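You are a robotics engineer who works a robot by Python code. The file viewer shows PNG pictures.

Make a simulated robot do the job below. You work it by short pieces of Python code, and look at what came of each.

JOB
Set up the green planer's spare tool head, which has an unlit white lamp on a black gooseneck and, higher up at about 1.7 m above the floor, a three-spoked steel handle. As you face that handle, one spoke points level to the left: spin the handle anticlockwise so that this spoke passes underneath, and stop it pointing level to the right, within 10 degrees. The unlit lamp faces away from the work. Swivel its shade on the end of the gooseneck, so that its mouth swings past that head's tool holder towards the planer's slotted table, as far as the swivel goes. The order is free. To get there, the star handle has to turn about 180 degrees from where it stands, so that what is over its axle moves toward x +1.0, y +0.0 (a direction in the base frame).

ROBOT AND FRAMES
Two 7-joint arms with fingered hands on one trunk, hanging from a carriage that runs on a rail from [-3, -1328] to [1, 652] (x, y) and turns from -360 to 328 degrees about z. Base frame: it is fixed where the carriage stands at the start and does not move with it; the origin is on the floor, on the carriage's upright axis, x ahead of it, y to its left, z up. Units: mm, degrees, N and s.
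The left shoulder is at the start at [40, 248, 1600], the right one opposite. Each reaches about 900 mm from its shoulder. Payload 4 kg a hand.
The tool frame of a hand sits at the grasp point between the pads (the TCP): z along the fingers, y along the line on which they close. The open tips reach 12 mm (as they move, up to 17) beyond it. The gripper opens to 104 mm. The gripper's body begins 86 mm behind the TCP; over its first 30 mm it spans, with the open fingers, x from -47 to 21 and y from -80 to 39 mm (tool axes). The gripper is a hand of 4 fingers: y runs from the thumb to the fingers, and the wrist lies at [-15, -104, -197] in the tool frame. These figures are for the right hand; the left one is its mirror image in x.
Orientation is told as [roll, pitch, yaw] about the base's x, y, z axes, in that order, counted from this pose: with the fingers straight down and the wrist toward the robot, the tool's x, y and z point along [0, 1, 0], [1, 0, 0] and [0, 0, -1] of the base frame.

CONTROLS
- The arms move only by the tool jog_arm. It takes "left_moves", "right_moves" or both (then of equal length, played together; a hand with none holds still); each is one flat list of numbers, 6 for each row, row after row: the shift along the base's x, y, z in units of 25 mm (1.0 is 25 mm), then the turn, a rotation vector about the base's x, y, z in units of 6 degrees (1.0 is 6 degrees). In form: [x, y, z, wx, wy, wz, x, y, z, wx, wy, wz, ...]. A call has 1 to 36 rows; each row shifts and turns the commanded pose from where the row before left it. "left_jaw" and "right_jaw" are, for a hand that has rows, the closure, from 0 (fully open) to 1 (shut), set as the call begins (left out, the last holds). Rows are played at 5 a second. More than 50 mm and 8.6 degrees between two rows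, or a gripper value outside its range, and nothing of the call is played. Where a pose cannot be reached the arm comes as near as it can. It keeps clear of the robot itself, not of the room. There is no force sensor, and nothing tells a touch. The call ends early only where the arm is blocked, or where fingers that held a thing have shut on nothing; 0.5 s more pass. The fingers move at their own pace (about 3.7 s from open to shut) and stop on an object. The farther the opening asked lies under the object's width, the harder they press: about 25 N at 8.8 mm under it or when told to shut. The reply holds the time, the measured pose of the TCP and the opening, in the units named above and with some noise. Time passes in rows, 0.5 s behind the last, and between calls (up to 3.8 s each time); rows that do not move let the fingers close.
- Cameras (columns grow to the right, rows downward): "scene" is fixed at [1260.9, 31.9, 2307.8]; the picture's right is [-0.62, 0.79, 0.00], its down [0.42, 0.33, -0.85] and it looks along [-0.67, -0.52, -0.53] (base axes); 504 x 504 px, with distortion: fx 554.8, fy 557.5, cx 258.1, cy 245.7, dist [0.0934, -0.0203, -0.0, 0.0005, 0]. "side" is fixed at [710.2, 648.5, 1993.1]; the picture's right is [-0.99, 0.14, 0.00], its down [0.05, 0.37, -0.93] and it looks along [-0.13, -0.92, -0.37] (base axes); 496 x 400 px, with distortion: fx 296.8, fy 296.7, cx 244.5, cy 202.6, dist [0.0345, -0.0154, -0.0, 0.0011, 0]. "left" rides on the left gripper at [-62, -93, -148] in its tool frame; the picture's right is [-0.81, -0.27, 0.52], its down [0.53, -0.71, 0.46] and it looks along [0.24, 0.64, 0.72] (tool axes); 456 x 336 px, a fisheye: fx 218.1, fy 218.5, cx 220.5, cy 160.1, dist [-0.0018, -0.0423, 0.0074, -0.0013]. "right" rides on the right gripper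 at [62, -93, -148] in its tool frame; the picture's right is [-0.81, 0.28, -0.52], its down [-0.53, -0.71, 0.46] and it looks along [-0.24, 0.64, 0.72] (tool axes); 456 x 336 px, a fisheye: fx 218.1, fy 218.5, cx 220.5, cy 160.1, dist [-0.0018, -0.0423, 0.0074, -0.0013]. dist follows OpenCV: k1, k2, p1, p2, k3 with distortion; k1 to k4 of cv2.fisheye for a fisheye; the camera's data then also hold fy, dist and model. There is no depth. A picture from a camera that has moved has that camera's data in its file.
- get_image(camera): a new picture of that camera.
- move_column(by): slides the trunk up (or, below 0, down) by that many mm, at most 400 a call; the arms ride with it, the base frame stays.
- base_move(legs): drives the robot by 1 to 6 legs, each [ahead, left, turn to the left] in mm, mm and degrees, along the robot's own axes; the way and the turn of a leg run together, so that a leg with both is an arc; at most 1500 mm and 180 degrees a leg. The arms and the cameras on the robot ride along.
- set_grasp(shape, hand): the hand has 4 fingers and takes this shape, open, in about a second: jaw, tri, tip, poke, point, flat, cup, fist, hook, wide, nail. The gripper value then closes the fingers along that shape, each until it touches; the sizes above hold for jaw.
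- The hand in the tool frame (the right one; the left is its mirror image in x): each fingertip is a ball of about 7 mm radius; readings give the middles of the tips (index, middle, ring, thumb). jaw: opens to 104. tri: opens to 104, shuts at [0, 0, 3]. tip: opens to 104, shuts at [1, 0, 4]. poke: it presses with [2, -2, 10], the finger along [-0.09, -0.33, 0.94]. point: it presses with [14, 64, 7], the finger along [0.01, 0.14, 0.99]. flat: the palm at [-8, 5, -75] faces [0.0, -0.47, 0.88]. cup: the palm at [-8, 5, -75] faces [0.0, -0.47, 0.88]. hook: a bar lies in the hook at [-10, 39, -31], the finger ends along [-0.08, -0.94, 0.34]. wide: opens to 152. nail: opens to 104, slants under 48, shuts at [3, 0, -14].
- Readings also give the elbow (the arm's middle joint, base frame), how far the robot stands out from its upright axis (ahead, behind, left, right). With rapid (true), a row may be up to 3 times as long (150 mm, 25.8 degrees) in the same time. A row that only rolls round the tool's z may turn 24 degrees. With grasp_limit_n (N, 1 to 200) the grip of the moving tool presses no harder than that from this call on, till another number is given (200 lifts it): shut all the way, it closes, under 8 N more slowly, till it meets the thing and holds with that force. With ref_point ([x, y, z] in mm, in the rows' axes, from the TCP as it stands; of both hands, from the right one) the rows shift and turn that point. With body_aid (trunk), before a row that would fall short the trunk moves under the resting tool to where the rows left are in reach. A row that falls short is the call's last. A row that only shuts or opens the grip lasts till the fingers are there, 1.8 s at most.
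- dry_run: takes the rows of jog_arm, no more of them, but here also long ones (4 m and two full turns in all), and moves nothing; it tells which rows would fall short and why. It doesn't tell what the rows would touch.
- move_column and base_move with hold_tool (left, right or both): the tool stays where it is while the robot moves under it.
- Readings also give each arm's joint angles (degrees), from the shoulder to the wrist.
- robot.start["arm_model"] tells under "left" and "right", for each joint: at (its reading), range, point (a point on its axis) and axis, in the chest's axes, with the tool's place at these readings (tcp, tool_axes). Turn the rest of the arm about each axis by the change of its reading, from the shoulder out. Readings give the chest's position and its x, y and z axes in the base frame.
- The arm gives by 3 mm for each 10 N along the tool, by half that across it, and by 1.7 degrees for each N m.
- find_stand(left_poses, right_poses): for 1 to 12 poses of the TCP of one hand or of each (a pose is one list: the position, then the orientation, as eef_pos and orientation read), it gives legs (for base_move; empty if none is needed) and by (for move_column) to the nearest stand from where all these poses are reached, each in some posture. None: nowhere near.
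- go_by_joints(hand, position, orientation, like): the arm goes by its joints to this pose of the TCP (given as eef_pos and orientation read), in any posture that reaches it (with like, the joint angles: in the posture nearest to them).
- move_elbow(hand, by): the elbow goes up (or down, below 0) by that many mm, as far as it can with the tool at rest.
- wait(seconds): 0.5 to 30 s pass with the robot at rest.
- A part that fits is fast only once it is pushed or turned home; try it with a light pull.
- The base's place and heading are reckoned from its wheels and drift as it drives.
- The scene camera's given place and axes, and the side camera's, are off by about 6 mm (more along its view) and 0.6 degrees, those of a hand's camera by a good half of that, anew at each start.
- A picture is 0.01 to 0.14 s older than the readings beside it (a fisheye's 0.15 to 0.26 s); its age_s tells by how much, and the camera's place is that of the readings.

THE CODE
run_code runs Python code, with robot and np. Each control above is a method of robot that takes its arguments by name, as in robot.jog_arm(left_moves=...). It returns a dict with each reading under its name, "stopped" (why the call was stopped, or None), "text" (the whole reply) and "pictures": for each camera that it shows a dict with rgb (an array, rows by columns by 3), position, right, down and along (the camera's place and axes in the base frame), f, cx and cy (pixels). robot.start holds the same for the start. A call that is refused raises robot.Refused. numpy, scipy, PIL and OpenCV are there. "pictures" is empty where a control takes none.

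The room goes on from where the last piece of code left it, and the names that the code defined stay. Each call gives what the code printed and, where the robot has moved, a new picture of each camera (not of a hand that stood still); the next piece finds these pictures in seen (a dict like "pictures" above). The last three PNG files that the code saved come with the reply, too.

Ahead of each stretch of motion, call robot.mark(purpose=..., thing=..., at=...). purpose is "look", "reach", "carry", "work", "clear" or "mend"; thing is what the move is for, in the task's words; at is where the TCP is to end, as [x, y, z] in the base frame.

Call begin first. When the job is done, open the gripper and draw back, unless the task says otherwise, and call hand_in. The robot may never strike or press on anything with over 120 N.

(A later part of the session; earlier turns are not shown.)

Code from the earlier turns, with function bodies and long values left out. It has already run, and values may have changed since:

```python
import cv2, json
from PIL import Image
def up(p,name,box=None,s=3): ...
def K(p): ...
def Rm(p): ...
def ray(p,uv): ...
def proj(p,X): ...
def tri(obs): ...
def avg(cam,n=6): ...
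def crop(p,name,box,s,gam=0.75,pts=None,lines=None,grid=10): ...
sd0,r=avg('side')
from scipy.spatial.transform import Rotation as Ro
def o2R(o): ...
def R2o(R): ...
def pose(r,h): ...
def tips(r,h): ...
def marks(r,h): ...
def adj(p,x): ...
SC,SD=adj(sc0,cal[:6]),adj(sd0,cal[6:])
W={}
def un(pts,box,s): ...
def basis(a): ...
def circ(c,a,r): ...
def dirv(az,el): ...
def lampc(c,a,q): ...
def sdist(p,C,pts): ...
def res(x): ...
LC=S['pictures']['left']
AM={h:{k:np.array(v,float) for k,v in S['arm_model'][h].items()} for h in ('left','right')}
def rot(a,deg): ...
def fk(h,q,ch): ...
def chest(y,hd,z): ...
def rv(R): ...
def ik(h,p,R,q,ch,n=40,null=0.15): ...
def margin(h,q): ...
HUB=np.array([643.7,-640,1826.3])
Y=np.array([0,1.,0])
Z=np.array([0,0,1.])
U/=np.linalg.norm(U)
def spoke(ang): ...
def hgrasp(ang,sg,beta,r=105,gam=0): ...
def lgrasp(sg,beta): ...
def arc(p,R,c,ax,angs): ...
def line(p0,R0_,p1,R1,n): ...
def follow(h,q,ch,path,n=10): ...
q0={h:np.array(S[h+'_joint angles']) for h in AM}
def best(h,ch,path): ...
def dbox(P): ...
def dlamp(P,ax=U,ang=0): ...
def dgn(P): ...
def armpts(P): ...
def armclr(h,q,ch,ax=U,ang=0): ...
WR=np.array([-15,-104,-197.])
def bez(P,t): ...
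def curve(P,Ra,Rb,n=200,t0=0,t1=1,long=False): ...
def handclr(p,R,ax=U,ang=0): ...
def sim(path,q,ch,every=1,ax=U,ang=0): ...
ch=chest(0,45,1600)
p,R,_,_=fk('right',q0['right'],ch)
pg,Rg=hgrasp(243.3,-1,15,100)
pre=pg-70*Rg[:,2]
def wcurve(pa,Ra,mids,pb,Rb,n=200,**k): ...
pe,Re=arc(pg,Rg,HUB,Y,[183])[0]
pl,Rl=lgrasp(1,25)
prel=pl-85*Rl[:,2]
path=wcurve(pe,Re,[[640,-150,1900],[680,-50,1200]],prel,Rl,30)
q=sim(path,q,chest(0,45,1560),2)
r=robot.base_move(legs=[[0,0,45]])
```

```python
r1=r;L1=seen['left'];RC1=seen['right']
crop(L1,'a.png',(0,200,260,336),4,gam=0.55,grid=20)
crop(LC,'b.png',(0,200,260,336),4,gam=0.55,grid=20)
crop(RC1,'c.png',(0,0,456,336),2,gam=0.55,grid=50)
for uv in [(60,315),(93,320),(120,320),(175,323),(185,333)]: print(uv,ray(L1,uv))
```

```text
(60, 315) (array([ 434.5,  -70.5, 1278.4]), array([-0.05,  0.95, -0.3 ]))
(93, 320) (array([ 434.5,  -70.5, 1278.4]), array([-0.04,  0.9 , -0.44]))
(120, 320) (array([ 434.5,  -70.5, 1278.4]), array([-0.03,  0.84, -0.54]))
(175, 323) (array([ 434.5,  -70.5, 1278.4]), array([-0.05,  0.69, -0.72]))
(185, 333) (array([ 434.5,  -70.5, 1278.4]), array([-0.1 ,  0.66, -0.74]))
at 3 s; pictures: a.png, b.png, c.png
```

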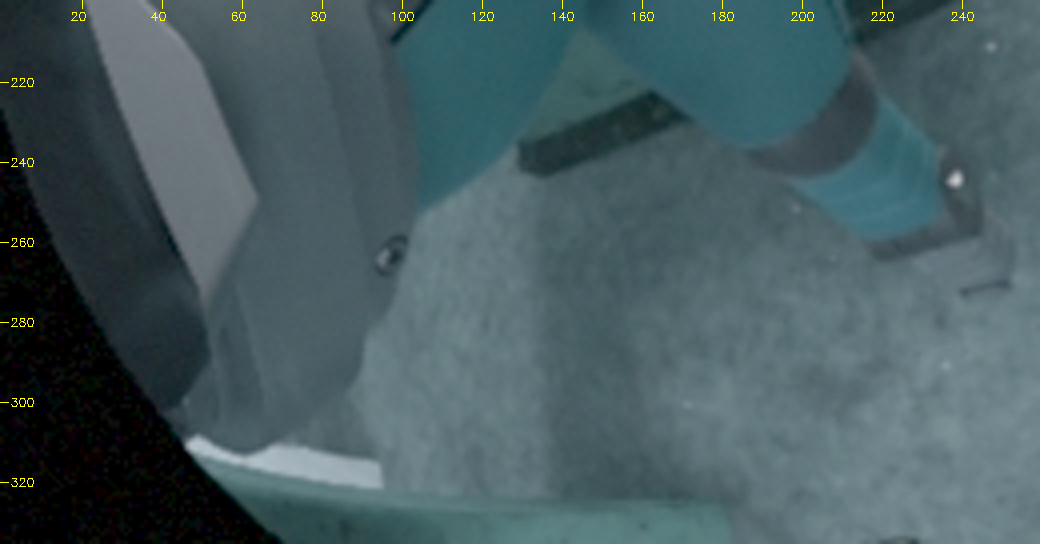

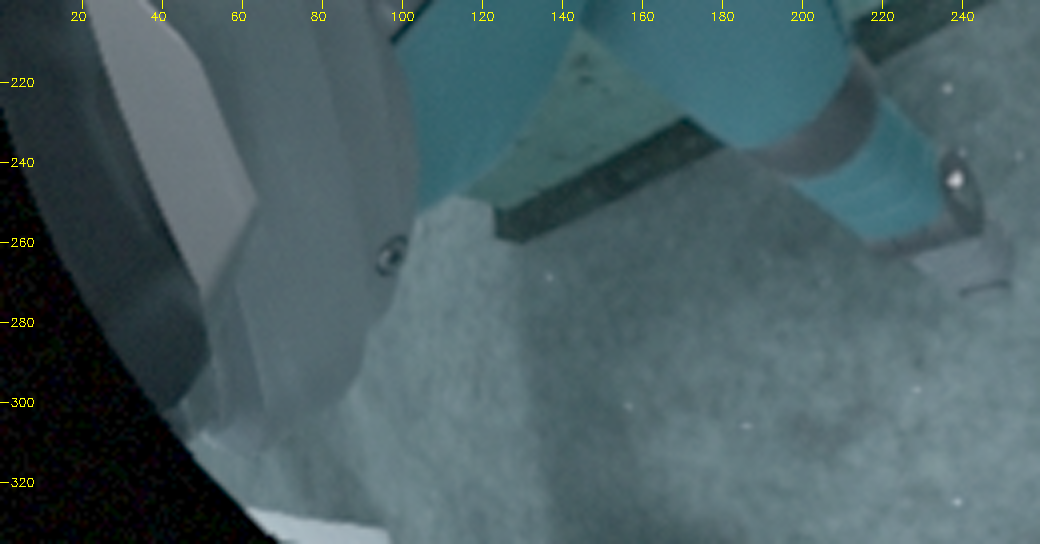

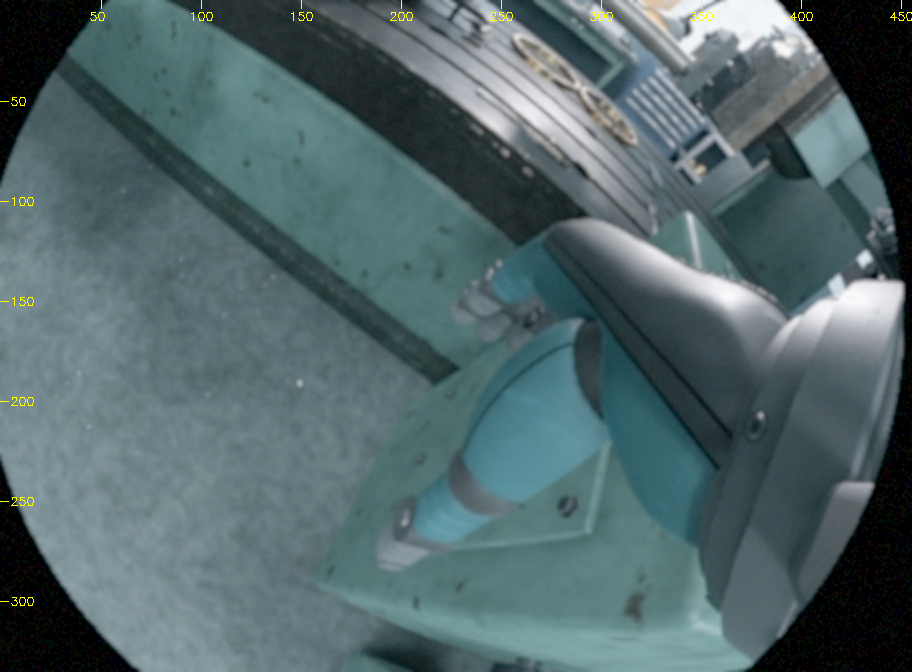

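```python
def chs(r): return np.array(r['chest position'],float),np.array(r['chest axes'],float).T
def resample(path,mm=40,dg=7,ease=True):
    s=[0]
    for (a,A),(b,B) in zip(path[:-1],path[1:]): s.append(s[-1]+max(np.linalg.norm(b-a)/mm,np.degrees(np.linalg.norm(rv(B@A.T)))/dg,1e-9))
    s=np.array(s);n=int(np.ceil(s[-1]+(1 if ease else 0)));w=np.ones(n)
    if ease and n>2: w[0]=w[-1]=0.5
    out=[]
    for u in np.cumsum(w)/w.sum()*s[-1]:
        i=min(np.searchsorted(s,u)-1,len(s)-2);f=(u-s[i])/(s[i+1]-s[i]);(a,A),(b,B)=path[i],path[i+1]
        out.append((a+(b-a)*f,Ro.from_rotvec(rv(B@A.T)*f).as_matrix()@A))
    return out
def torows(start,pts):
    rows=[];p,R=start
    for b,B in pts:
        rows+=list((b-p)/25)+list(np.degrees(rv(B@R.T))/6);p,R=b,B
    return [float(x) for x in rows]
def show(r):
    print('t',r['t'],'stopped',r['stopped'],'q',r['right_joint angles'],'elbow',r['right_elbow'],'w',r['right_grip_width'],'chest',r['chest position'],r['robot x, y, heading']);print('tips',r['right_fingertips'])
    p,R=pose(r,'right');print('pos',p,'err',p-cmd[0],'rot err',np.degrees(rv(R@cmd[1].T)))
def play(pts,**k):
    global cmd,r
    r=robot.jog_arm(right_moves=torows(cmd,pts),**k);cmd=pts[-1];show(r)
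    if r['stopped']: print(r['text']);cmd=pose(r,'right')
    return r
def dry(pts): print(robot.dry_run(right_moves=torows(cmd,pts))['text'])
cmd=pose(r,'right')
full=wcurve(p,R,[[630,-130,1420],[600,-220,1700]],pre,Rg,30,long=True)
mid=full[10]
path=wcurve(*cmd,[[400,-200,1200],[570,-130,1310]],*mid)
pts=resample(path);print(len(pts))
q=sim(pts,r['right_joint angles'],chs(r),2);dry(pts)
for hd in (15,25,35,45): q=sim([mid],q,chest(0,hd,1600))
```

```text
17
0 [ 446. -381.  985.] [-18.  38.  -7.  88.  29. -28.  11.] mg 48 arm 158 hand 172 elb [  30. -445. 1345.] wr [ 339. -406. 1180.]
2 [ 486. -320. 1004.] [-13.  30.  -9.  91.  15. -32.  18.] mg 53 arm 130 hand 146 elb [  42. -406. 1317.] wr [ 365. -341. 1191.]
4 [ 533. -266. 1032.] [ -7.  24. -11.  91.   4. -35.  23.] mg 47 arm 108 hand 132 elb [  68. -371. 1299.] wr [ 398. -285. 1209.]
6 [ 584. -222. 1067.] [  0.  20. -15.  90.  -4. -38.  29.] mg 43 arm 99 hand 125 elb [ 103. -342. 1292.] wr [ 435. -238. 1233.]
8 [ 637. -187. 1110.] [  9.  17. -18.  87. -11. -39.  34.] mg 40 arm 102 hand 128 elb [ 145. -321. 1294.] wr [ 474. -200. 1262.]
10 [ 690. -163. 1160.] [ 17.  15. -22.  83. -16. -40.  39.] mg 38 arm 105 hand 144 elb [ 188. -306. 1305.] wr [ 514. -172. 1297.]
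12 [ 738. -150. 1217.] [ 25.  14. -24.  79. -19. -41.  43.] mg 37 arm 102 hand 157 elb [ 227. -296. 1324.] wr [ 550. -155. 1338.]
14 [ 778. -149. 1282.] [ 32.  15. -26.  77. -21. -41.  45.] mg 38 arm 98 hand 165 elb [ 260. -294. 1345.] wr [ 579. -149. 1384.]
16 [ 798. -157. 1335.] [ 36.  16. -27.  77. -22. -42.  47.] mg 39 arm 93 hand 165 elb [ 277. -300. 1361.] wr [ 592. -153. 1421.]
err 4.028376210116706e-10
every row is in reach
right fingertips at the last pose, as now bent (base frame): [[845.0, -152.0, 1370.0], [845.0, -169.0, 1371.0], [842.0, -185.0, 1375.0], [754.0, -156.0, 1296.0]]
0 [ 798. -157. 1335.] [ 26.  27. -19.  89. -20. -47.  49.] mg 50 arm 81 hand 165 elb [ 290. -322. 1350.] wr [ 592. -153. 1421.]
err 2.180455972618414e-11
0 [ 798. -157. 1335.] [ 13.  37.  -8.  99. -18. -50.  53.] mg 45 arm 71 hand 165 elb [ 303. -344. 1352.] wr [ 592. -153. 1421.]
err 1.1376731856796761e-11
0 [ 798. -157. 1335.] [ -5.  43.   9. 107. -16. -51.  58.] mg 37 arm 64 hand 165 elb [ 311. -359. 1364.] wr [ 592. -153. 1421.]
err 4.244243891115968e-12
0 [ 798. -157. 1335.] [-23.  38.  30. 113. -15. -50.  57.] mg 31 arm 71 hand 165 elb [ 304. -349. 1364.] wr [ 592. -153. 1421.]
err 5.7750715312641856e-11
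at 3 s; pictures: scene, side
```

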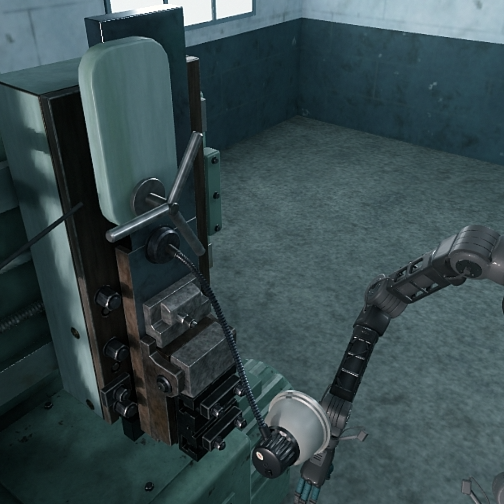

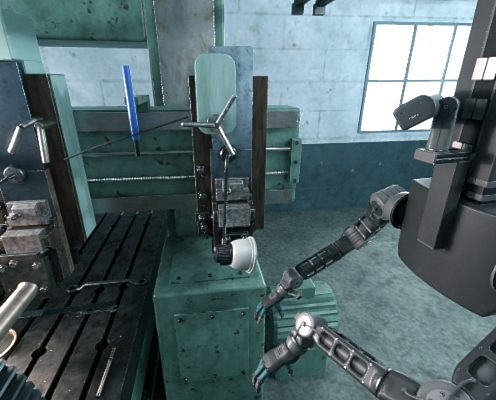

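```python
pts=resample(path[:105])
robot.mark(purpose="reach",thing="three-spoked steel handle",at=[float(v) for v in pg.round()])
play(pts,right_jaw=0.4)
if not r['stopped']:
    r=robot.base_move(legs=[[0,0,40]],hold_tool='right');show(r);print(r['text'])
```

```text
t 5.5 stopped None q [9.2, 13.4, -15.7, 85.9, -12.3, -38.8, 30.4] elbow [149.2, -304.3, 1292.7] w 63.0 chest [-1.7, -0.2, 1599.6] [-3.1, 0.4, 5.4]
tips [[6.6, 38.3, 4.1], [-10.6, 38.0, 4.6], [-26.4, 38.9, -0.4], [-1.2, -38.6, 3.5]]
pos [ 650.3 -179.1 1121.6] err [-2.    0.35 -1.38] rot err [0.01 0.1  0.29]
t 7.7 stopped stopped in leg 1: the robot was blocked (the scanner: something stands in an arm's way); the commanded pose is now the measured one q [9.0, 13.3, -15.3, 86.0, -12.6, -38.9, 30.6] elbow [149.2, -304.3, 1292.7] w 63.0 chest [-1.6, -0.2, 1599.6] [-3.1, 0.4, 5.6]
tips [[6.6, 38.3, 4.1], [-10.6, 38.0, 4.6], [-26.4, 38.9, -0.4], [-1.2, -38.6, 3.5]]
pos [ 650.1 -179.9 1121.5] err [-2.2  -0.45 -1.48] rot err [ 0.01 -0.1  -0.01]
t: 7.7
left_eef_pos: [521.2, 3.6, 1130.9]
left_orientation: [-0.1, 0.0, 5.6]
left_grip_width: 103.4
left_shape: jaw
left_fingertips: [[-6.0, 58.6, 2.8], [11.3, 58.6, 3.7], [27.9, 60.7, 0.2], [0.0, -59.5, 1.9]]
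left_joint angles: [48.7, 12.7, -83.4, 84.6, 13.6, -73.8, 79.5]
left_elbow: [253.3, 316.5, 1386.9]
right_eef_pos: [650.1, -179.9, 1121.5]
right_orientation: [-2.5, -20.6, 1.7]
right_grip_width: 63.0
right_shape: jaw
right_fingertips: [[6.6, 38.3, 4.1], [-10.6, 38.0, 4.6], [-26.4, 38.9, -0.4], [-1.2, -38.6, 3.5]]
right_joint angles: [9.0, 13.3, -15.3, 86.0, -12.6, -38.9, 30.6]
right_elbow: [149.2, -304.3, 1292.7]
trunk travel left (down, up): [-722.0, 41.0]
robot x, y, heading: [-3.1, 0.4, 5.6]
stands out: [683.0, 94.0, 356.0, 382.0]
chest position: [-1.6, -0.2, 1599.6]
chest axes: [[0.9952, 0.0979, 0.0], [-0.0979, 0.9952, 0.0], [0.0, 0.0, 1.0]]
stopped in leg 1: the robot was blocked (the scanner: something stands in an arm's way); the commanded pose is now the measured one
at 8 s; pictures: scene, right, side
```

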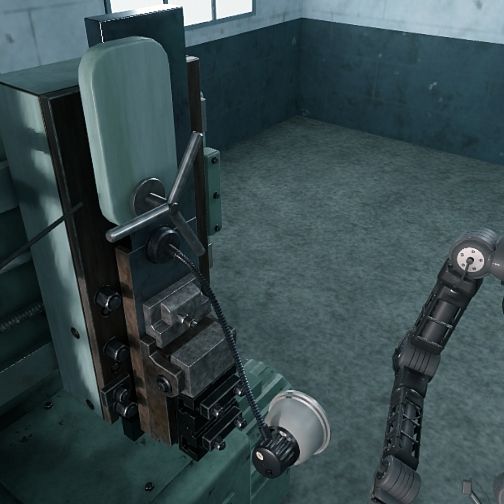

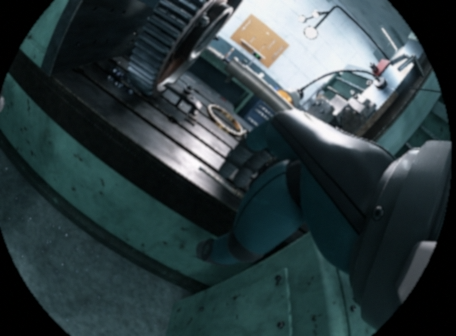

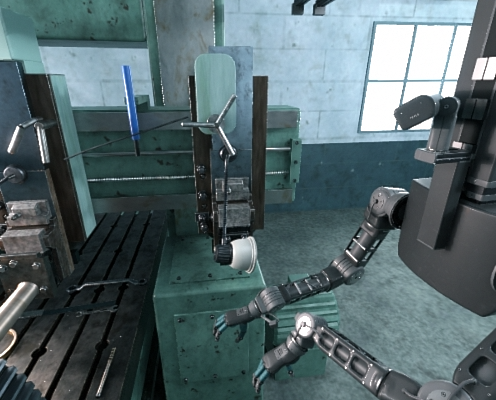

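```python
r2=r;RC2=seen['right']
L2,_=avg('left');sd2,_=avg('side');sc2,_=avg('scene')
crop(sd2,'a.png',(300,250,496,400),5,gam=0.55,grid=20)
def rect(p,look,name,fov=70,n=700,gam=0.55,upv=Z):
    a=np.array(look,float);a/=np.linalg.norm(a);rr=np.cross(a,upv);rr/=np.linalg.norm(rr);d=np.cross(a,rr)
    g=np.linspace(-1,1,n)*np.tan(np.radians(fov/2));X,Yy=np.meshgrid(g,g)
    D=a+X.reshape(-1,1)*rr+Yy.reshape(-1,1)*d;uv=proj(p,p['position']+D*1000).reshape(n,n,2).astype(np.float32)
    im=cv2.remap((255*(p['rgb']/255.)**gam).astype(np.uint8),uv[...,0],uv[...,1],cv2.INTER_CUBIC)
    if name: Image.fromarray(im).save(name)
    return im
Image.fromarray(np.hstack([rect(LC,[0.2,0.85,-0.5],None),rect(L2,[0.2,0.85,-0.5],None)])).save('b.png')
crop(sc2,'c.png',(340,180,504,504),3,gam=0.55,grid=20)
print(proj(SD,[r['left_elbow'],[16,251,1600]]))
print(tri([(LC,(96,331)),(L1,(94,314.5))]),ray(LC,(96,331)),ray(L1,(94,314.5)))
```

```text
[[449.67 414.77]
 [559.54 293.72]]
(array([ 415.39, 1402.71,  541.94]), [array([-0.4,  0.3]), array([ 0.4, -0.3])]) (array([ 427.6, -110.4, 1277.7]), array([-0.01,  0.9 , -0.44])) (array([ 434.5,  -70.5, 1278.4]), array([-0.01,  0.9 , -0.45]))
at 8 s; pictures: a.png, b.png, c.png
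```

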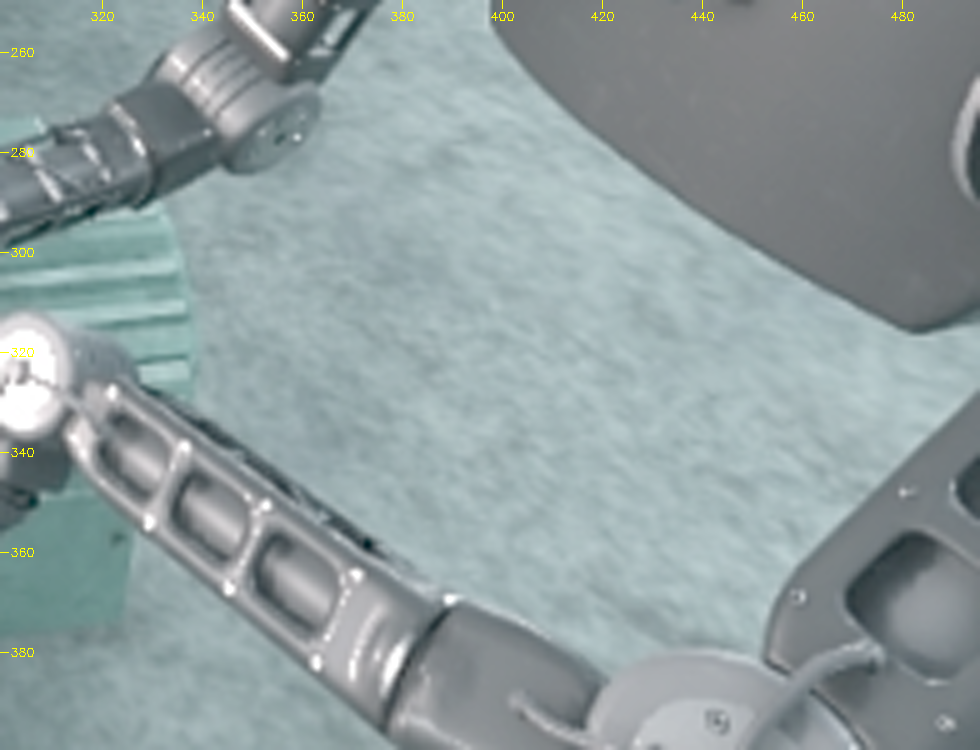

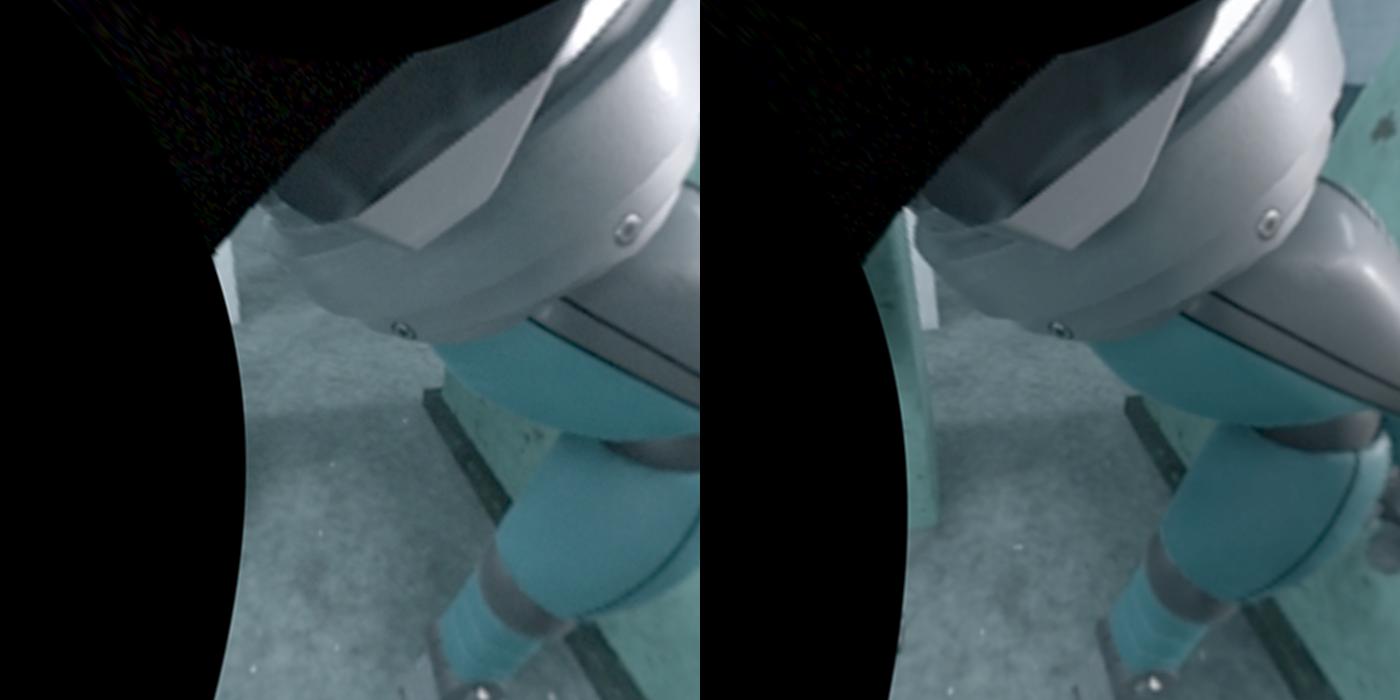

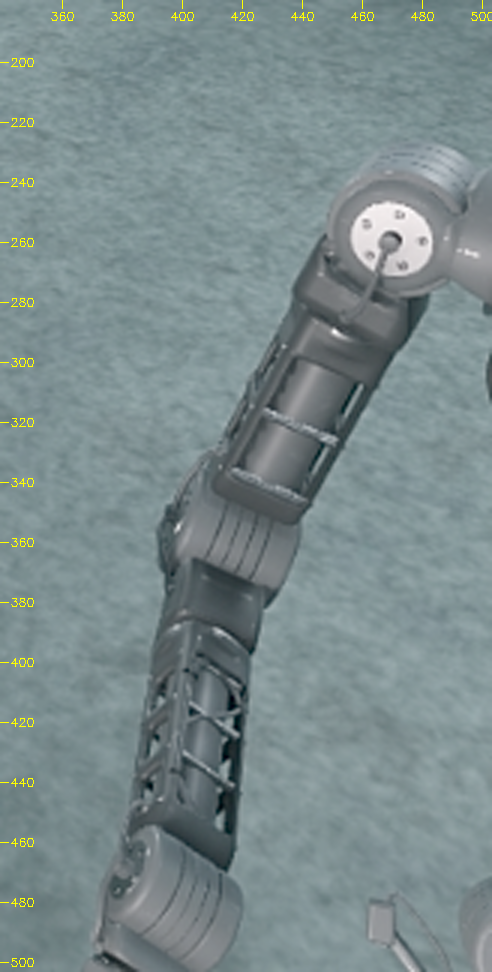

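```python
def worst(ch,p,R,ax=U,ang=0):
    sh=ch[0]+ch[1]@AM['right']['point'][1];w=p+R@WR;d=np.linalg.norm(w-sh);a=(d*d+326**2-353**2)/(2*d)
    if a>326: return -999
    E=circ(sh+(w-sh)/d*a,w-sh,np.sqrt(326**2-a*a))
    P=np.vstack([E*(1-t)+w*t for t in (0,.2,.4,.6)])
    return round(min(dlamp(P,ax,ang).min(),dgn(P).min(),dbox(P).min())-50)
for gam in (12,-12):
    a,B=hgrasp(243.3,-1,15,100,gam);print(gam,a+B@WR)
gs=[g for g in (12,-12) if (lambda a,B:(a+B@WR)[2])(*hgrasp(243.3,-1,15,100,g))>1705][0]
for y,hd in ((-80,25),(-90,35),(-90,45),(-120,35),(-120,45),(-150,60)):
    ch=chest(y,hd,1600);sh=ch[0]+ch[1]@AM['right']['point'][1]
    pl_,Rl_,PL,_=fk('left',q0['left'],ch)
    print('stand',y,hd,'left elbow',PL[3].round(),'left tips',(pl_+Rl_@[28,60,0]).round())
    for beta in (5,15):
        hp=arc(*hgrasp(243.3,-1,beta,100,gs),HUB,Y,np.linspace(0,183,7))
        Q,E,_=follow('right',[35,41,61,101,-99,-67,95],ch,hp,10)
        print('  ',beta,[round(np.linalg.norm(a+B@WR-sh)) for a,B in hp],[worst(ch,*x) for x in hp],[round(margin('right',x)) for x in Q],round(E))
    for z in (1500,1420,1340):
        ch=chest(y,hd,z);s=f'   z{z}'
        for b in (15,30):
          for nm,ax in (('t',U),('v',Z)):
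            an=np.linspace(0,160,5);o=best('right',ch,arc(*lgrasp(1,b),W['sleeve_bot'],ax,an))
            s+=f'| {nm}{b}:'+('--' if o is None else f'{o[0]:.0f}/{min(armclr("right",q,ch,ax,a) for q,a in zip(o[1],an)):.0f}')+' '
        print(s)
```

```text
12 [ 655.05 -423.94 1738.08]
-12 [ 619.68 -429.97 1664.17]
stand -80 25 left elbow [ 136.  303. 1389.] left tips [ 533.  147. 1131.]
   5 [579, 522, 477, 462, 484, 532, 590] [65, 59, 61, 61, 82, 128, 155] [19, 35, 43, 39, 44, 43, 32] 0
   15 [549, 508, 484, 487, 515, 559, 603] [64, 60, 61, 71, 100, 139, 152] [25, 37, 44, 45, 52, 48, 40] 0
   z1500| t15:4/62 | v15:15/-50 | t30:5/43 | v30:8/-11 
   z1420| t15:13/80 | v15:15/-50 | t30:12/68 | v30:17/-14 
   z1340| t15:21/80 | v15:18/-50 | t30:19/80 | v30:22/-14 
stand -90 35 left elbow [  67.  311. 1389.] left tips [ 486.  227. 1131.]
   5 [552, 496, 453, 439, 463, 512, 568] [41, 35, 37, 37, 64, 113, 137] [24, 40, 37, 34, 39, 38, 27] 0
   15 [522, 482, 460, 464, 493, 536, 580] [38, 35, 36, 50, 83, 121, 133] [30, 42, 39, 40, 47, 46, 37] 0
   z1500| t15:8/80 | v15:8/-50 | t30:12/80 | v30:12/-10 
   z1420| t15:14/80 | v15:4/-50 | t30:14/78 | v30:14/-11 
   z1340| t15:22/80 | v15:13/-50 | t30:21/80 | v30:12/-11 
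stand -90 45 left elbow [  -3.  317. 1389.] left tips [ 424.  306. 1131.]
   5 [537, 482, 441, 430, 454, 503, 558] [28, 22, 22, 25, 57, 107, 131] [30, 44, 35, 32, 37, 40, 26] 0
   15 [507, 469, 448, 453, 483, 525, 567] [25, 22, 24, 41, 76, 114, 129] [36, 41, 36, 37, 44, 44, 32] 0
   z1500| t15:16/80 | v15:3/-50 | t30:17/80 | v30:11/-6 
   z1420| t15:16/80 | v15:1/-50 | t30:17/80 | v30:8/-4 
   z1340| t15:26/80 | v15:10/-50 | t30:24/80 | v30:9/-4 
stand -120 35 left elbow [  67.  281. 1389.] left tips [ 486.  197. 1131.]
   5 [544, 487, 442, 429, 453, 503, 560] [33, 29, 31, 30, 58, 106, 123] [22, 38, 35, 32, 37, 39, 27] 0
   15 [514, 473, 450, 455, 485, 529, 572] [30, 28, 29, 44, 77, 113, 119] [28, 40, 37, 38, 45, 47, 37] 0
   z1500| t15:5/80 | v15:10/-50 | t30:10/80 | v30:10/-15 
   z1420| t15:14/80 | v15:6/-50 | t30:13/74 | v30:14/-16 
   z1340| t15:22/80 | v15:12/-50 | t30:20/80 | v30:12/-15 
stand -120 45 left elbow [  -3.  287. 1389.] left tips [ 424.  276. 1131.]
   5 [527, 471, 429, 417, 442, 492, 548] [18, 13, 14, 16, 51, 102, 114] [28, 41, 32, 29, 35, 37, 22] 0
   15 [497, 458, 436, 442, 472, 515, 558] [15, 13, 15, 33, 70, 107, 112] [34, 38, 33, 35, 42, 44, 33] 0
   z1500| t15:13/80 | v15:3/-50 | t30:16/80 | v30:11/-10 
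   z1420| t15:16/80 | v15:0/-50 | t30:16/80 | v30:7/-11 
   z1340| t15:25/80 | v15:8/-50 | t30:23/80 | v30:6/-9 
stand -150 60 left elbow [-108.  242. 1389.] left tips [ 307.  342. 1131.]
   5 [508, 454, 415, 405, 431, 481, 535] [2, -2, -2, 3, 45, 96, 103] [36, 38, 29, 27, 32, 43, 28] 0
   15 [479, 441, 422, 429, 459, 502, 543] [1, -3, 1, 24, 64, 96, 101] [42, 35, 30, 32, 39, 48, 36] 0
   z1500| t15:15/80 | v15:5/-50 | t30:14/80 | v30:15/-4 
   z1420| t15:20/80 | v15:4/-50 | t30:20/80 | v30:13/-4 
   z1340| t15:29/80 | v15:5/-50 | t30:27/80 | v30:14/-4
at 8 s; pictures: none, as the robot has not moved
```

```python
robot.mark(purpose="reach",thing="three-spoked steel handle",at=[float(v) for v in pg.round()])
v=rot(Z,-5.6)@np.array([-0.2,-100,0])
r=robot.base_move(legs=[[float(v[0]),float(v[1]),0],[0,0,24.5]],hold_tool='right');show(r);print(r['text'])
```

```text
t 10.3 stopped None q [11.5, 2.8, -17.7, 81.9, -24.6, -41.0, 34.5] elbow [158.7, -324.2, 1288.7] w 63.0 chest [0.4, -84.2, 1599.1] [0.3, -85.9, 5.7]
tips [[6.6, 38.3, 4.1], [-10.6, 38.0, 4.6], [-26.4, 38.9, -0.4], [-1.2, -38.6, 3.5]]
pos [ 650.3 -177.5 1121.5] err [-2.    1.95 -1.48] rot err [0.01 0.   0.29]
t: 10.3
left_eef_pos: [522.2, -79.5, 1130.5]
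left_orientation: [0.0, 0.1, 5.8]
left_grip_width: 103.4
left_shape: jaw
left_fingertips: [[-6.0, 58.6, 2.8], [11.3, 58.6, 3.7], [27.9, 60.7, 0.2], [0.0, -59.5, 1.9]]
left_joint angles: [48.7, 12.7, -83.4, 84.6, 13.6, -73.8, 79.5]
left_elbow: [252.3, 234.2, 1387.1]
right_eef_pos: [650.3, -177.5, 1121.5]
right_orientation: [-2.5, -20.5, 2.0]
right_grip_width: 63.0
right_shape: jaw
right_fingertips: [[6.6, 38.3, 4.1], [-10.6, 38.0, 4.6], [-26.4, 38.9, -0.4], [-1.2, -38.6, 3.5]]
right_joint angles: [11.5, 2.8, -17.7, 81.9, -24.6, -41.0, 34.5]
right_elbow: [158.7, -324.2, 1288.7]
trunk travel left (down, up): [-722.0, 41.0]
robot x, y, heading: [0.3, -85.9, 5.7]
stands out: [691.0, 94.0, 356.0, 317.0]
chest position: [0.4, -84.2, 1599.1]
chest axes: [[0.9949, 0.101, 0.0001], [-0.101, 0.9949, 0.0], [-0.0001, 0.0, 1.0]]
cut short: leg 1
at 10 s; pictures: scene, left, side
```

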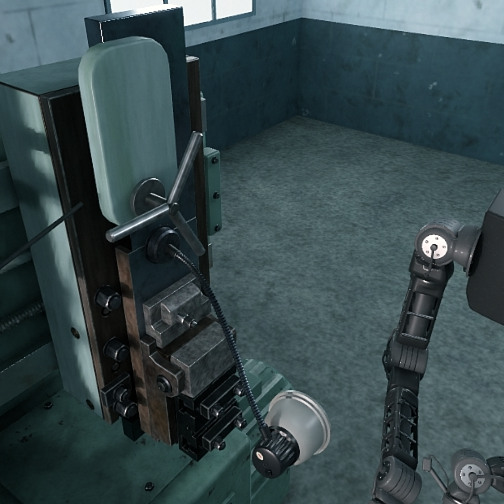

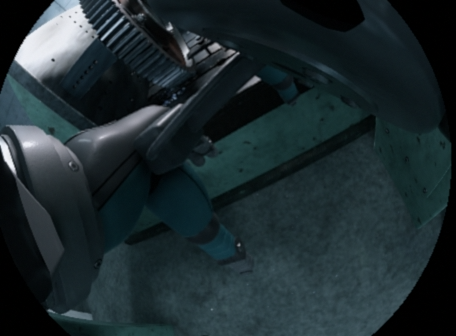

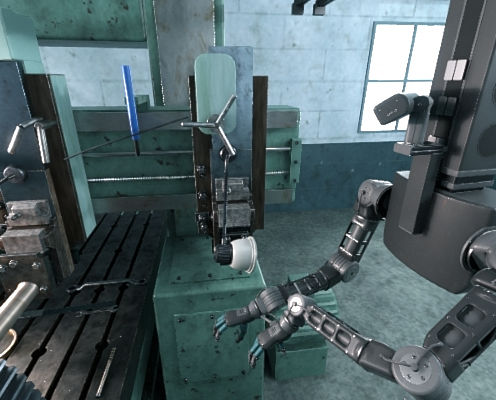

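```python
r3=r;L3,_=avg('left');sd3,_=avg('side');sc3,_=avg('scene')
crop(L2,'t1.png',(30,290,210,336),5,gam=0.55,grid=20);crop(L3,'t2.png',(30,290,210,336),5,gam=0.55,grid=20)
Image.fromarray(np.vstack([np.array(Image.open(f)) for f in ('t1.png','t2.png')])).save('a.png')
crop(sd3,'b.png',(200,250,496,400),4,gam=0.7,grid=20)
crop(sc3,'c.png',(360,400,504,504),6,gam=0.7,grid=20)
```

```text
at 10 s; pictures: a.png, b.png, c.png
```

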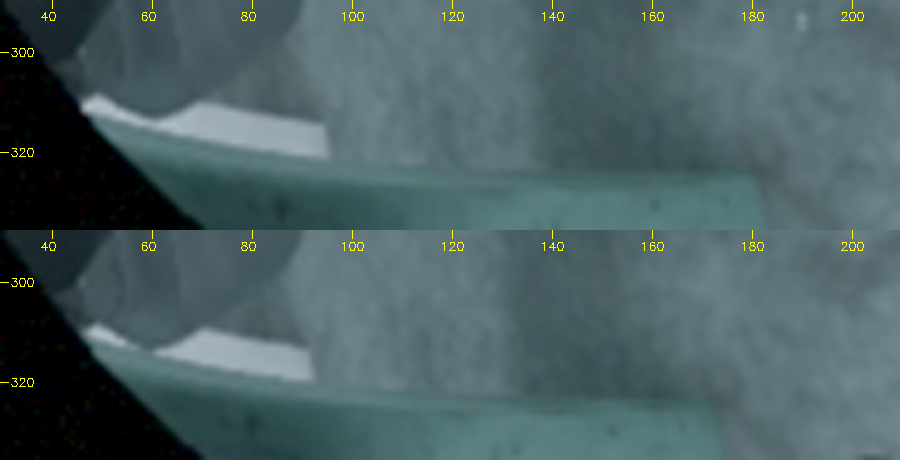

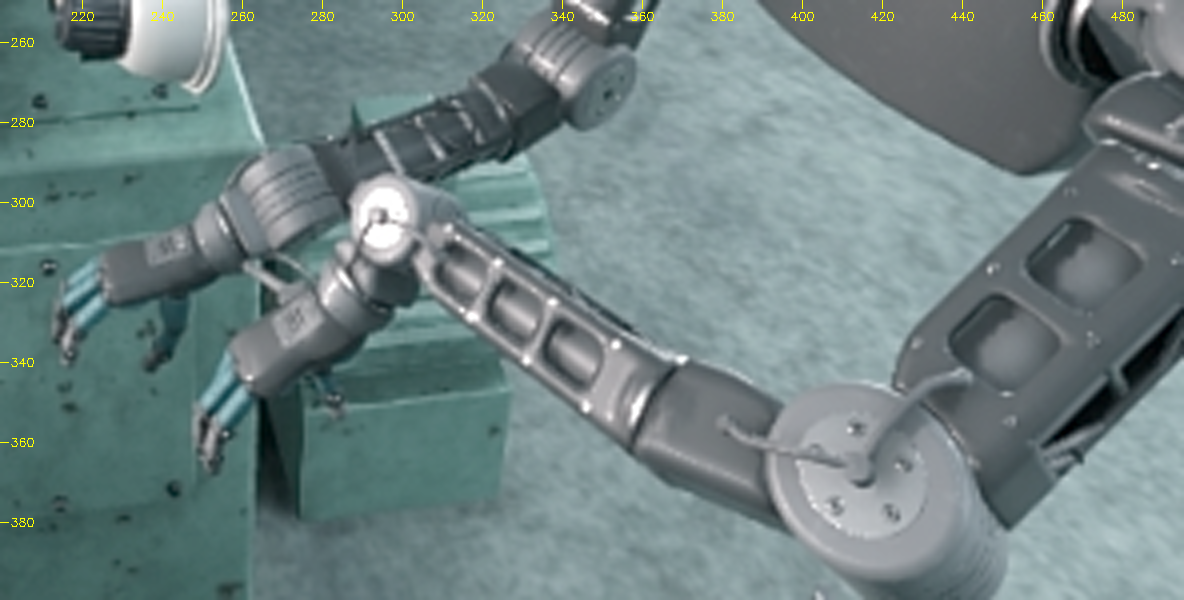

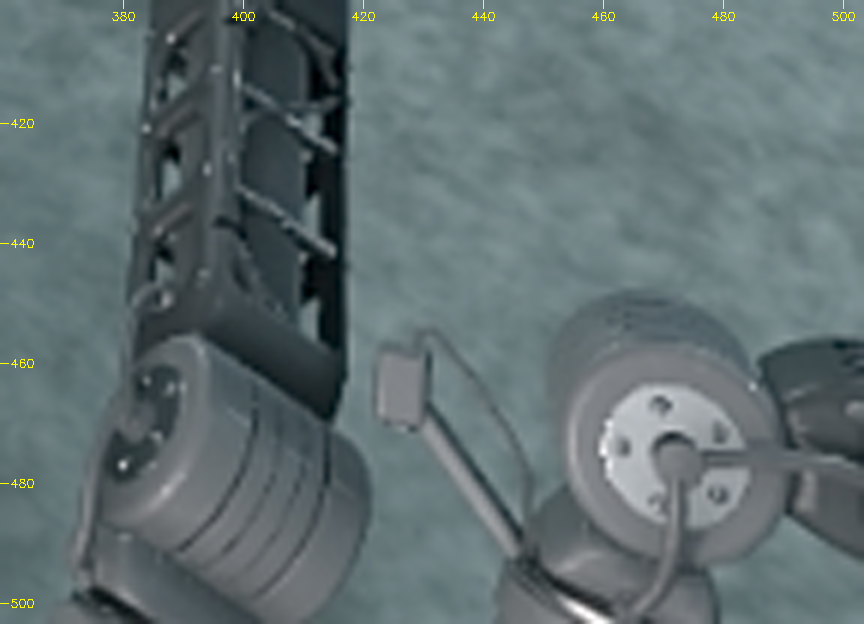

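```python
for a,b in (((181,325),(172,324.3)),((160.5,330.3),(152,329.8)),((86,331.5),(80,328))): print(tri([(L2,a),(L3,b)]))
o,d=ray(SD,(404,398))
for z in (1700,1600,1500,1400,1300,1200,1000): print(o+d*(z-o[2])/d[2])
ims=[]
for p_ in (sd0,sd2,sd3):
    crop(p_,'t1.png',(370,375,496,400),8,gam=0.7,grid=10);ims.append(np.array(Image.open('t1.png')))
Image.fromarray(np.vstack(ims)).save('t1.png')
```

```text
(array([350.26, 943.52, 160.48]), [array([-0.1, -0.3]), array([0. , 0.3])])
(array([322.65, 994.74, 301.06]), [array([-0. ,  0.2]), array([-0. , -0.2])])
(array([321.27, 960.43, 828.14]), [array([ 0.1, -0.3]), array([-0.1,  0.3])])
[ 520.   467.2 1700. ]
[ 456.32  405.49 1600.  ]
[ 392.64  343.78 1500.  ]
[ 328.95  282.07 1400.  ]
[ 265.27  220.36 1300.  ]
[ 201.59  158.65 1200.  ]
[  74.22   35.23 1000.  ]
at 10 s; pictures: t1.png
```

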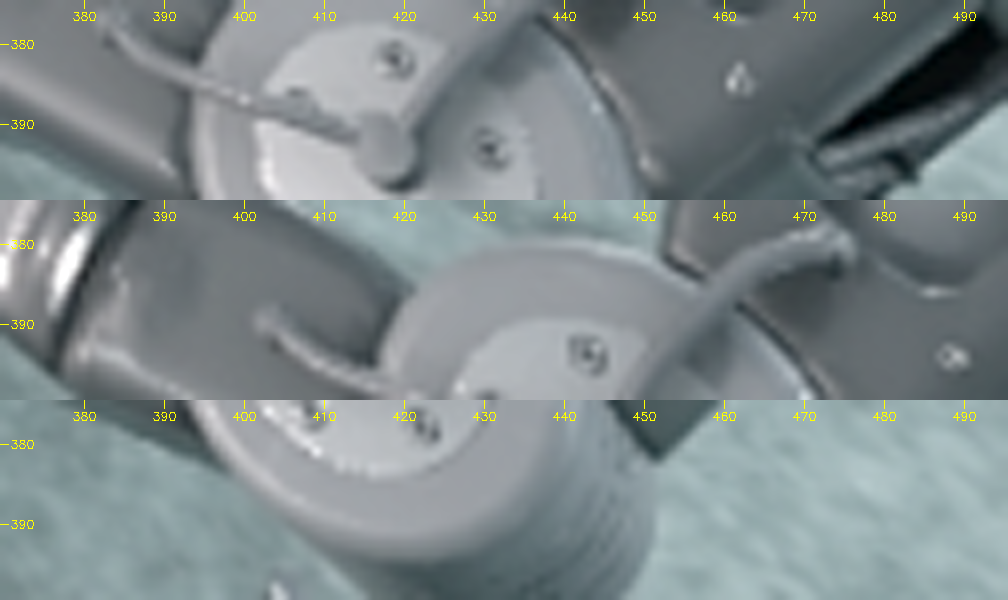

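```python
r=robot.base_move(legs=[[0,0,24.5]],hold_tool='right');show(r);print(r['text'])
```

```text
t 14.3 stopped None q [-10.6, 13.1, 3.8, 102.6, -22.9, -45.0, 42.2] elbow [173.7, -358.9, 1282.5] w 63.0 chest [0.3, -84.3, 1599.1] [-0.7, -79.8, 30.2]
tips [[6.6, 38.3, 4.1], [-10.6, 38.0, 4.6], [-26.4, 38.9, -0.4], [-1.2, -38.6, 3.5]]
pos [ 650.1 -177.8 1121.4] err [-2.2   1.65 -1.58] rot err [0.2  0.01 0.26]
t: 14.3
left_eef_pos: [472.6, 135.8, 1129.7]
left_orientation: [0.1, 0.0, 30.3]
left_grip_width: 103.4
left_shape: jaw
left_fingertips: [[-6.0, 58.6, 2.8], [11.3, 58.6, 3.7], [27.9, 60.7, 0.2], [0.0, -59.5, 1.9]]
left_joint angles: [48.7, 12.7, -83.4, 84.6, 13.6, -73.8, 79.5]
left_elbow: [103.7, 309.7, 1389.2]
right_eef_pos: [650.1, -177.8, 1121.4]
right_orientation: [-2.3, -20.5, 1.9]
right_grip_width: 63.0
right_shape: jaw
right_fingertips: [[6.6, 38.3, 4.1], [-10.6, 38.0, 4.6], [-26.4, 38.9, -0.4], [-1.2, -38.6, 3.5]]
right_joint angles: [-10.6, 13.1, 3.8, 102.6, -22.9, -45.0, 42.2]
right_elbow: [173.7, -358.9, 1282.5]
trunk travel left (down, up): [-722.0, 41.0]
robot x, y, heading: [-0.7, -79.8, 30.2]
stands out: [596.0, 94.0, 357.0, 464.0]
chest position: [0.3, -84.3, 1599.1]
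chest axes: [[0.8635, 0.5043, -0.0001], [-0.5043, 0.8635, 0.0], [0.0001, 0.0001, 1.0]]
at 14 s; pictures: scene, left, side
```

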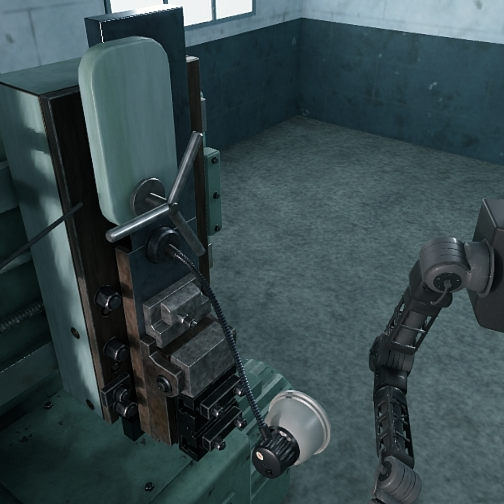

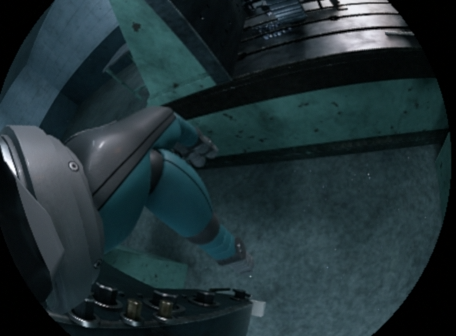

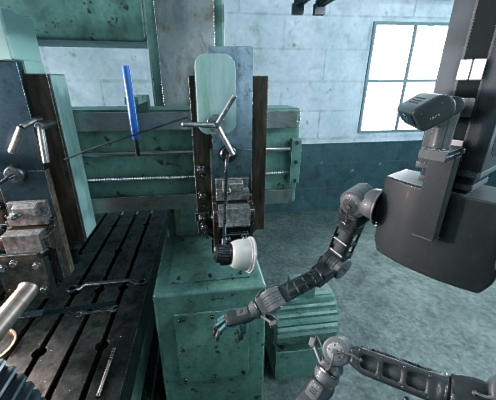

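```python
r4=r;L4,_=avg('left');sd4,_=avg('side')
rect(L4,[-0.2,0.8,-0.6],'a.png',fov=85,n=900,gam=0.45)
crop(L4,'b.png',(20,230,300,336),4,gam=0.45,grid=20)
crop(sd4,'c.png',(250,0,496,400),3,gam=0.7,grid=20)
for uv in [(104,265),(160,291),(250,298),(246,335),(105,295),(135,310),(205,298),(241,294),(258,308),(80,315)]:
    o,d=ray(L4,uv);print(uv,d,[(o+d*(y-o[1])/d[1]).round() for y in (350,400,450)])
```

```text
(104, 265) [-0.15  0.86 -0.49] [array([ 368.,  350., 1100.]), array([ 359.,  400., 1071.]), array([ 350.,  450., 1043.])]
(160, 291) [-0.2   0.69 -0.69] [array([334., 350., 965.]), array([320., 400., 916.]), array([305., 450., 866.])]
(250, 298) [-0.16  0.38 -0.91] [array([294., 350., 521.]), array([273., 400., 401.]), array([253., 450., 281.])]
(246, 335) [-0.33  0.35 -0.88] [array([125., 350., 483.]), array([ 78., 400., 356.]), array([ 30., 450., 230.])]
(105, 295) [-0.29  0.82 -0.5 ] [array([ 315.,  350., 1088.]), array([ 298.,  400., 1058.]), array([ 280.,  450., 1028.])]
(135, 310) [-0.31  0.73 -0.6 ] [array([ 290.,  350., 1020.]), array([268., 400., 979.]), array([247., 450., 938.])]
(205, 298) [-0.19  0.55 -0.82] [array([316., 350., 807.]), array([298., 400., 732.]), array([281., 450., 657.])]
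(241, 294) [-0.14  0.42 -0.9 ] [array([316., 350., 603.]), array([299., 400., 496.]), array([282., 450., 389.])]
(258, 308) [-0.2   0.34 -0.92] [array([239., 350., 418.]), array([209., 400., 281.]), array([180., 450., 144.])]
(80, 315) [-0.41  0.83 -0.39] [array([ 268.,  350., 1132.]), array([ 243.,  400., 1108.]), array([ 219.,  450., 1085.])]
at 14 s; pictures: a.png, b.png, c.png
```

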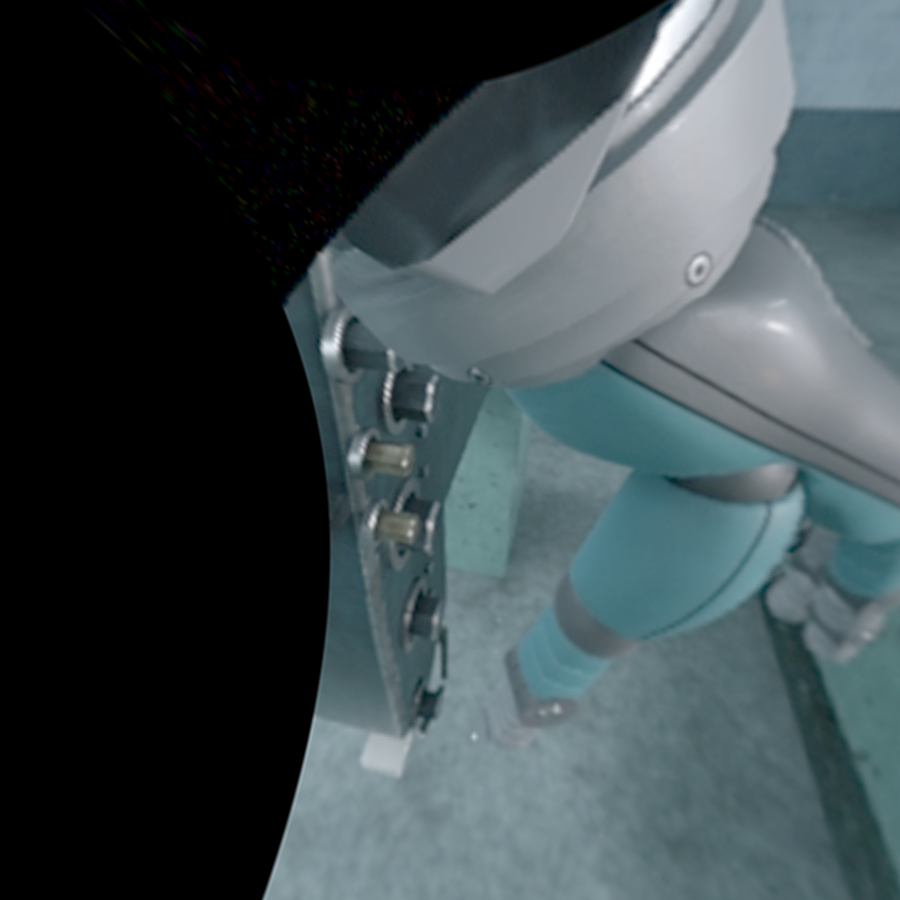

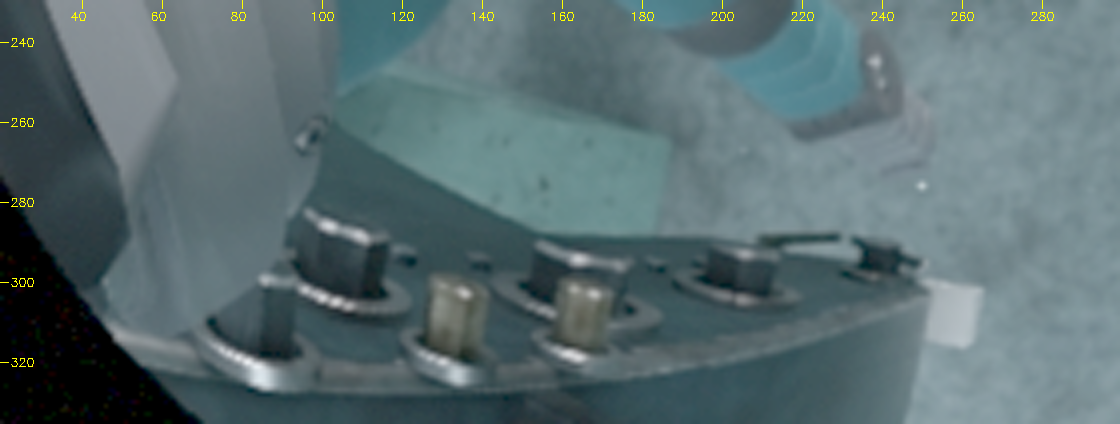

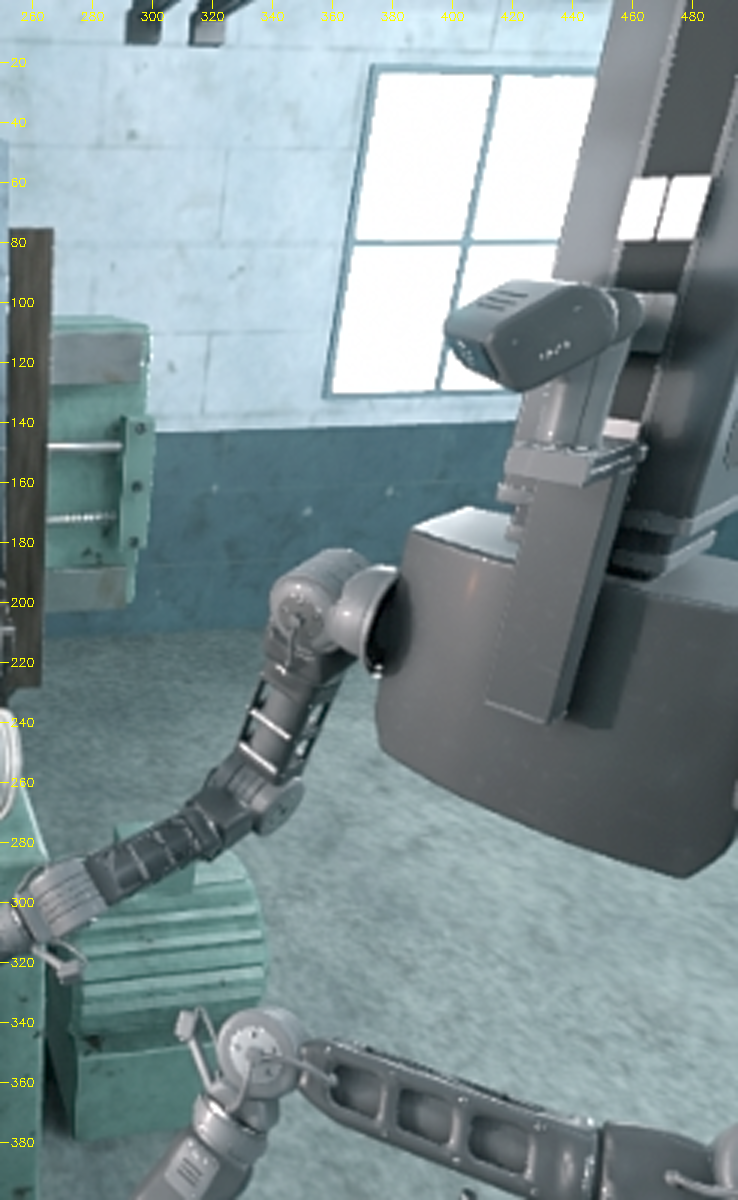

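```python
ims=[]
for p_ in (sd0,sd2,sd3,sd4):
    crop(p_,'t1.png',(340,378,496,400),7,gam=0.8,grid=10);ims.append(np.array(Image.open('t1.png')))
Image.fromarray(np.vstack(ims)).save('t1.png')
ims=[]
for p_ in (r4['pictures'].get('left',L4),L4,avg('left')[0]):
    crop(p_,'t2.png',(30,250,290,336),4,gam=0.45,grid=20);ims.append(np.array(Image.open('t2.png')))
Image.fromarray(np.vstack(ims)).save('t2.png')
print(L4['position'],r4['pictures'].keys())
o,d=ray(SD,(388,397))
for z in (1400,1300,1250,1200,1100,1000): X=o+d*(z-o[2])/d[2];print(X,proj(L4,X))
print(fk('left',q0['left'],chs(r))[2])
```

```text
[ 424.6   35.2 1278.4] dict_keys([])
[ 359.69  275.98 1400.  ] [[-51.71 185.67]]
[ 301.18  213.25 1300.  ] [[ -6.17 306.31]]
[ 271.93  181.88 1250.  ] [[ 50.16 366.18]]
[ 242.67  150.51 1200.  ] [[117.61 405.28]]
[ 184.16   87.78 1100.  ] [[226.47 425.87]]
[ 125.65   25.04 1000.  ] [[287.2  418.47]]
[[ -54.17   88.28 1599.1 ]
 [ -90.38  150.28 1599.1 ]
 [ -39.58  204.67 1536.41]
 [ 100.42  309.72 1388.41]
 [ 197.86  254.65 1355.52]
 [ 375.12   96.93 1327.31]
 [ 403.71  113.63 1283.42]]
at 14 s; pictures: t1.png, t2.png
```

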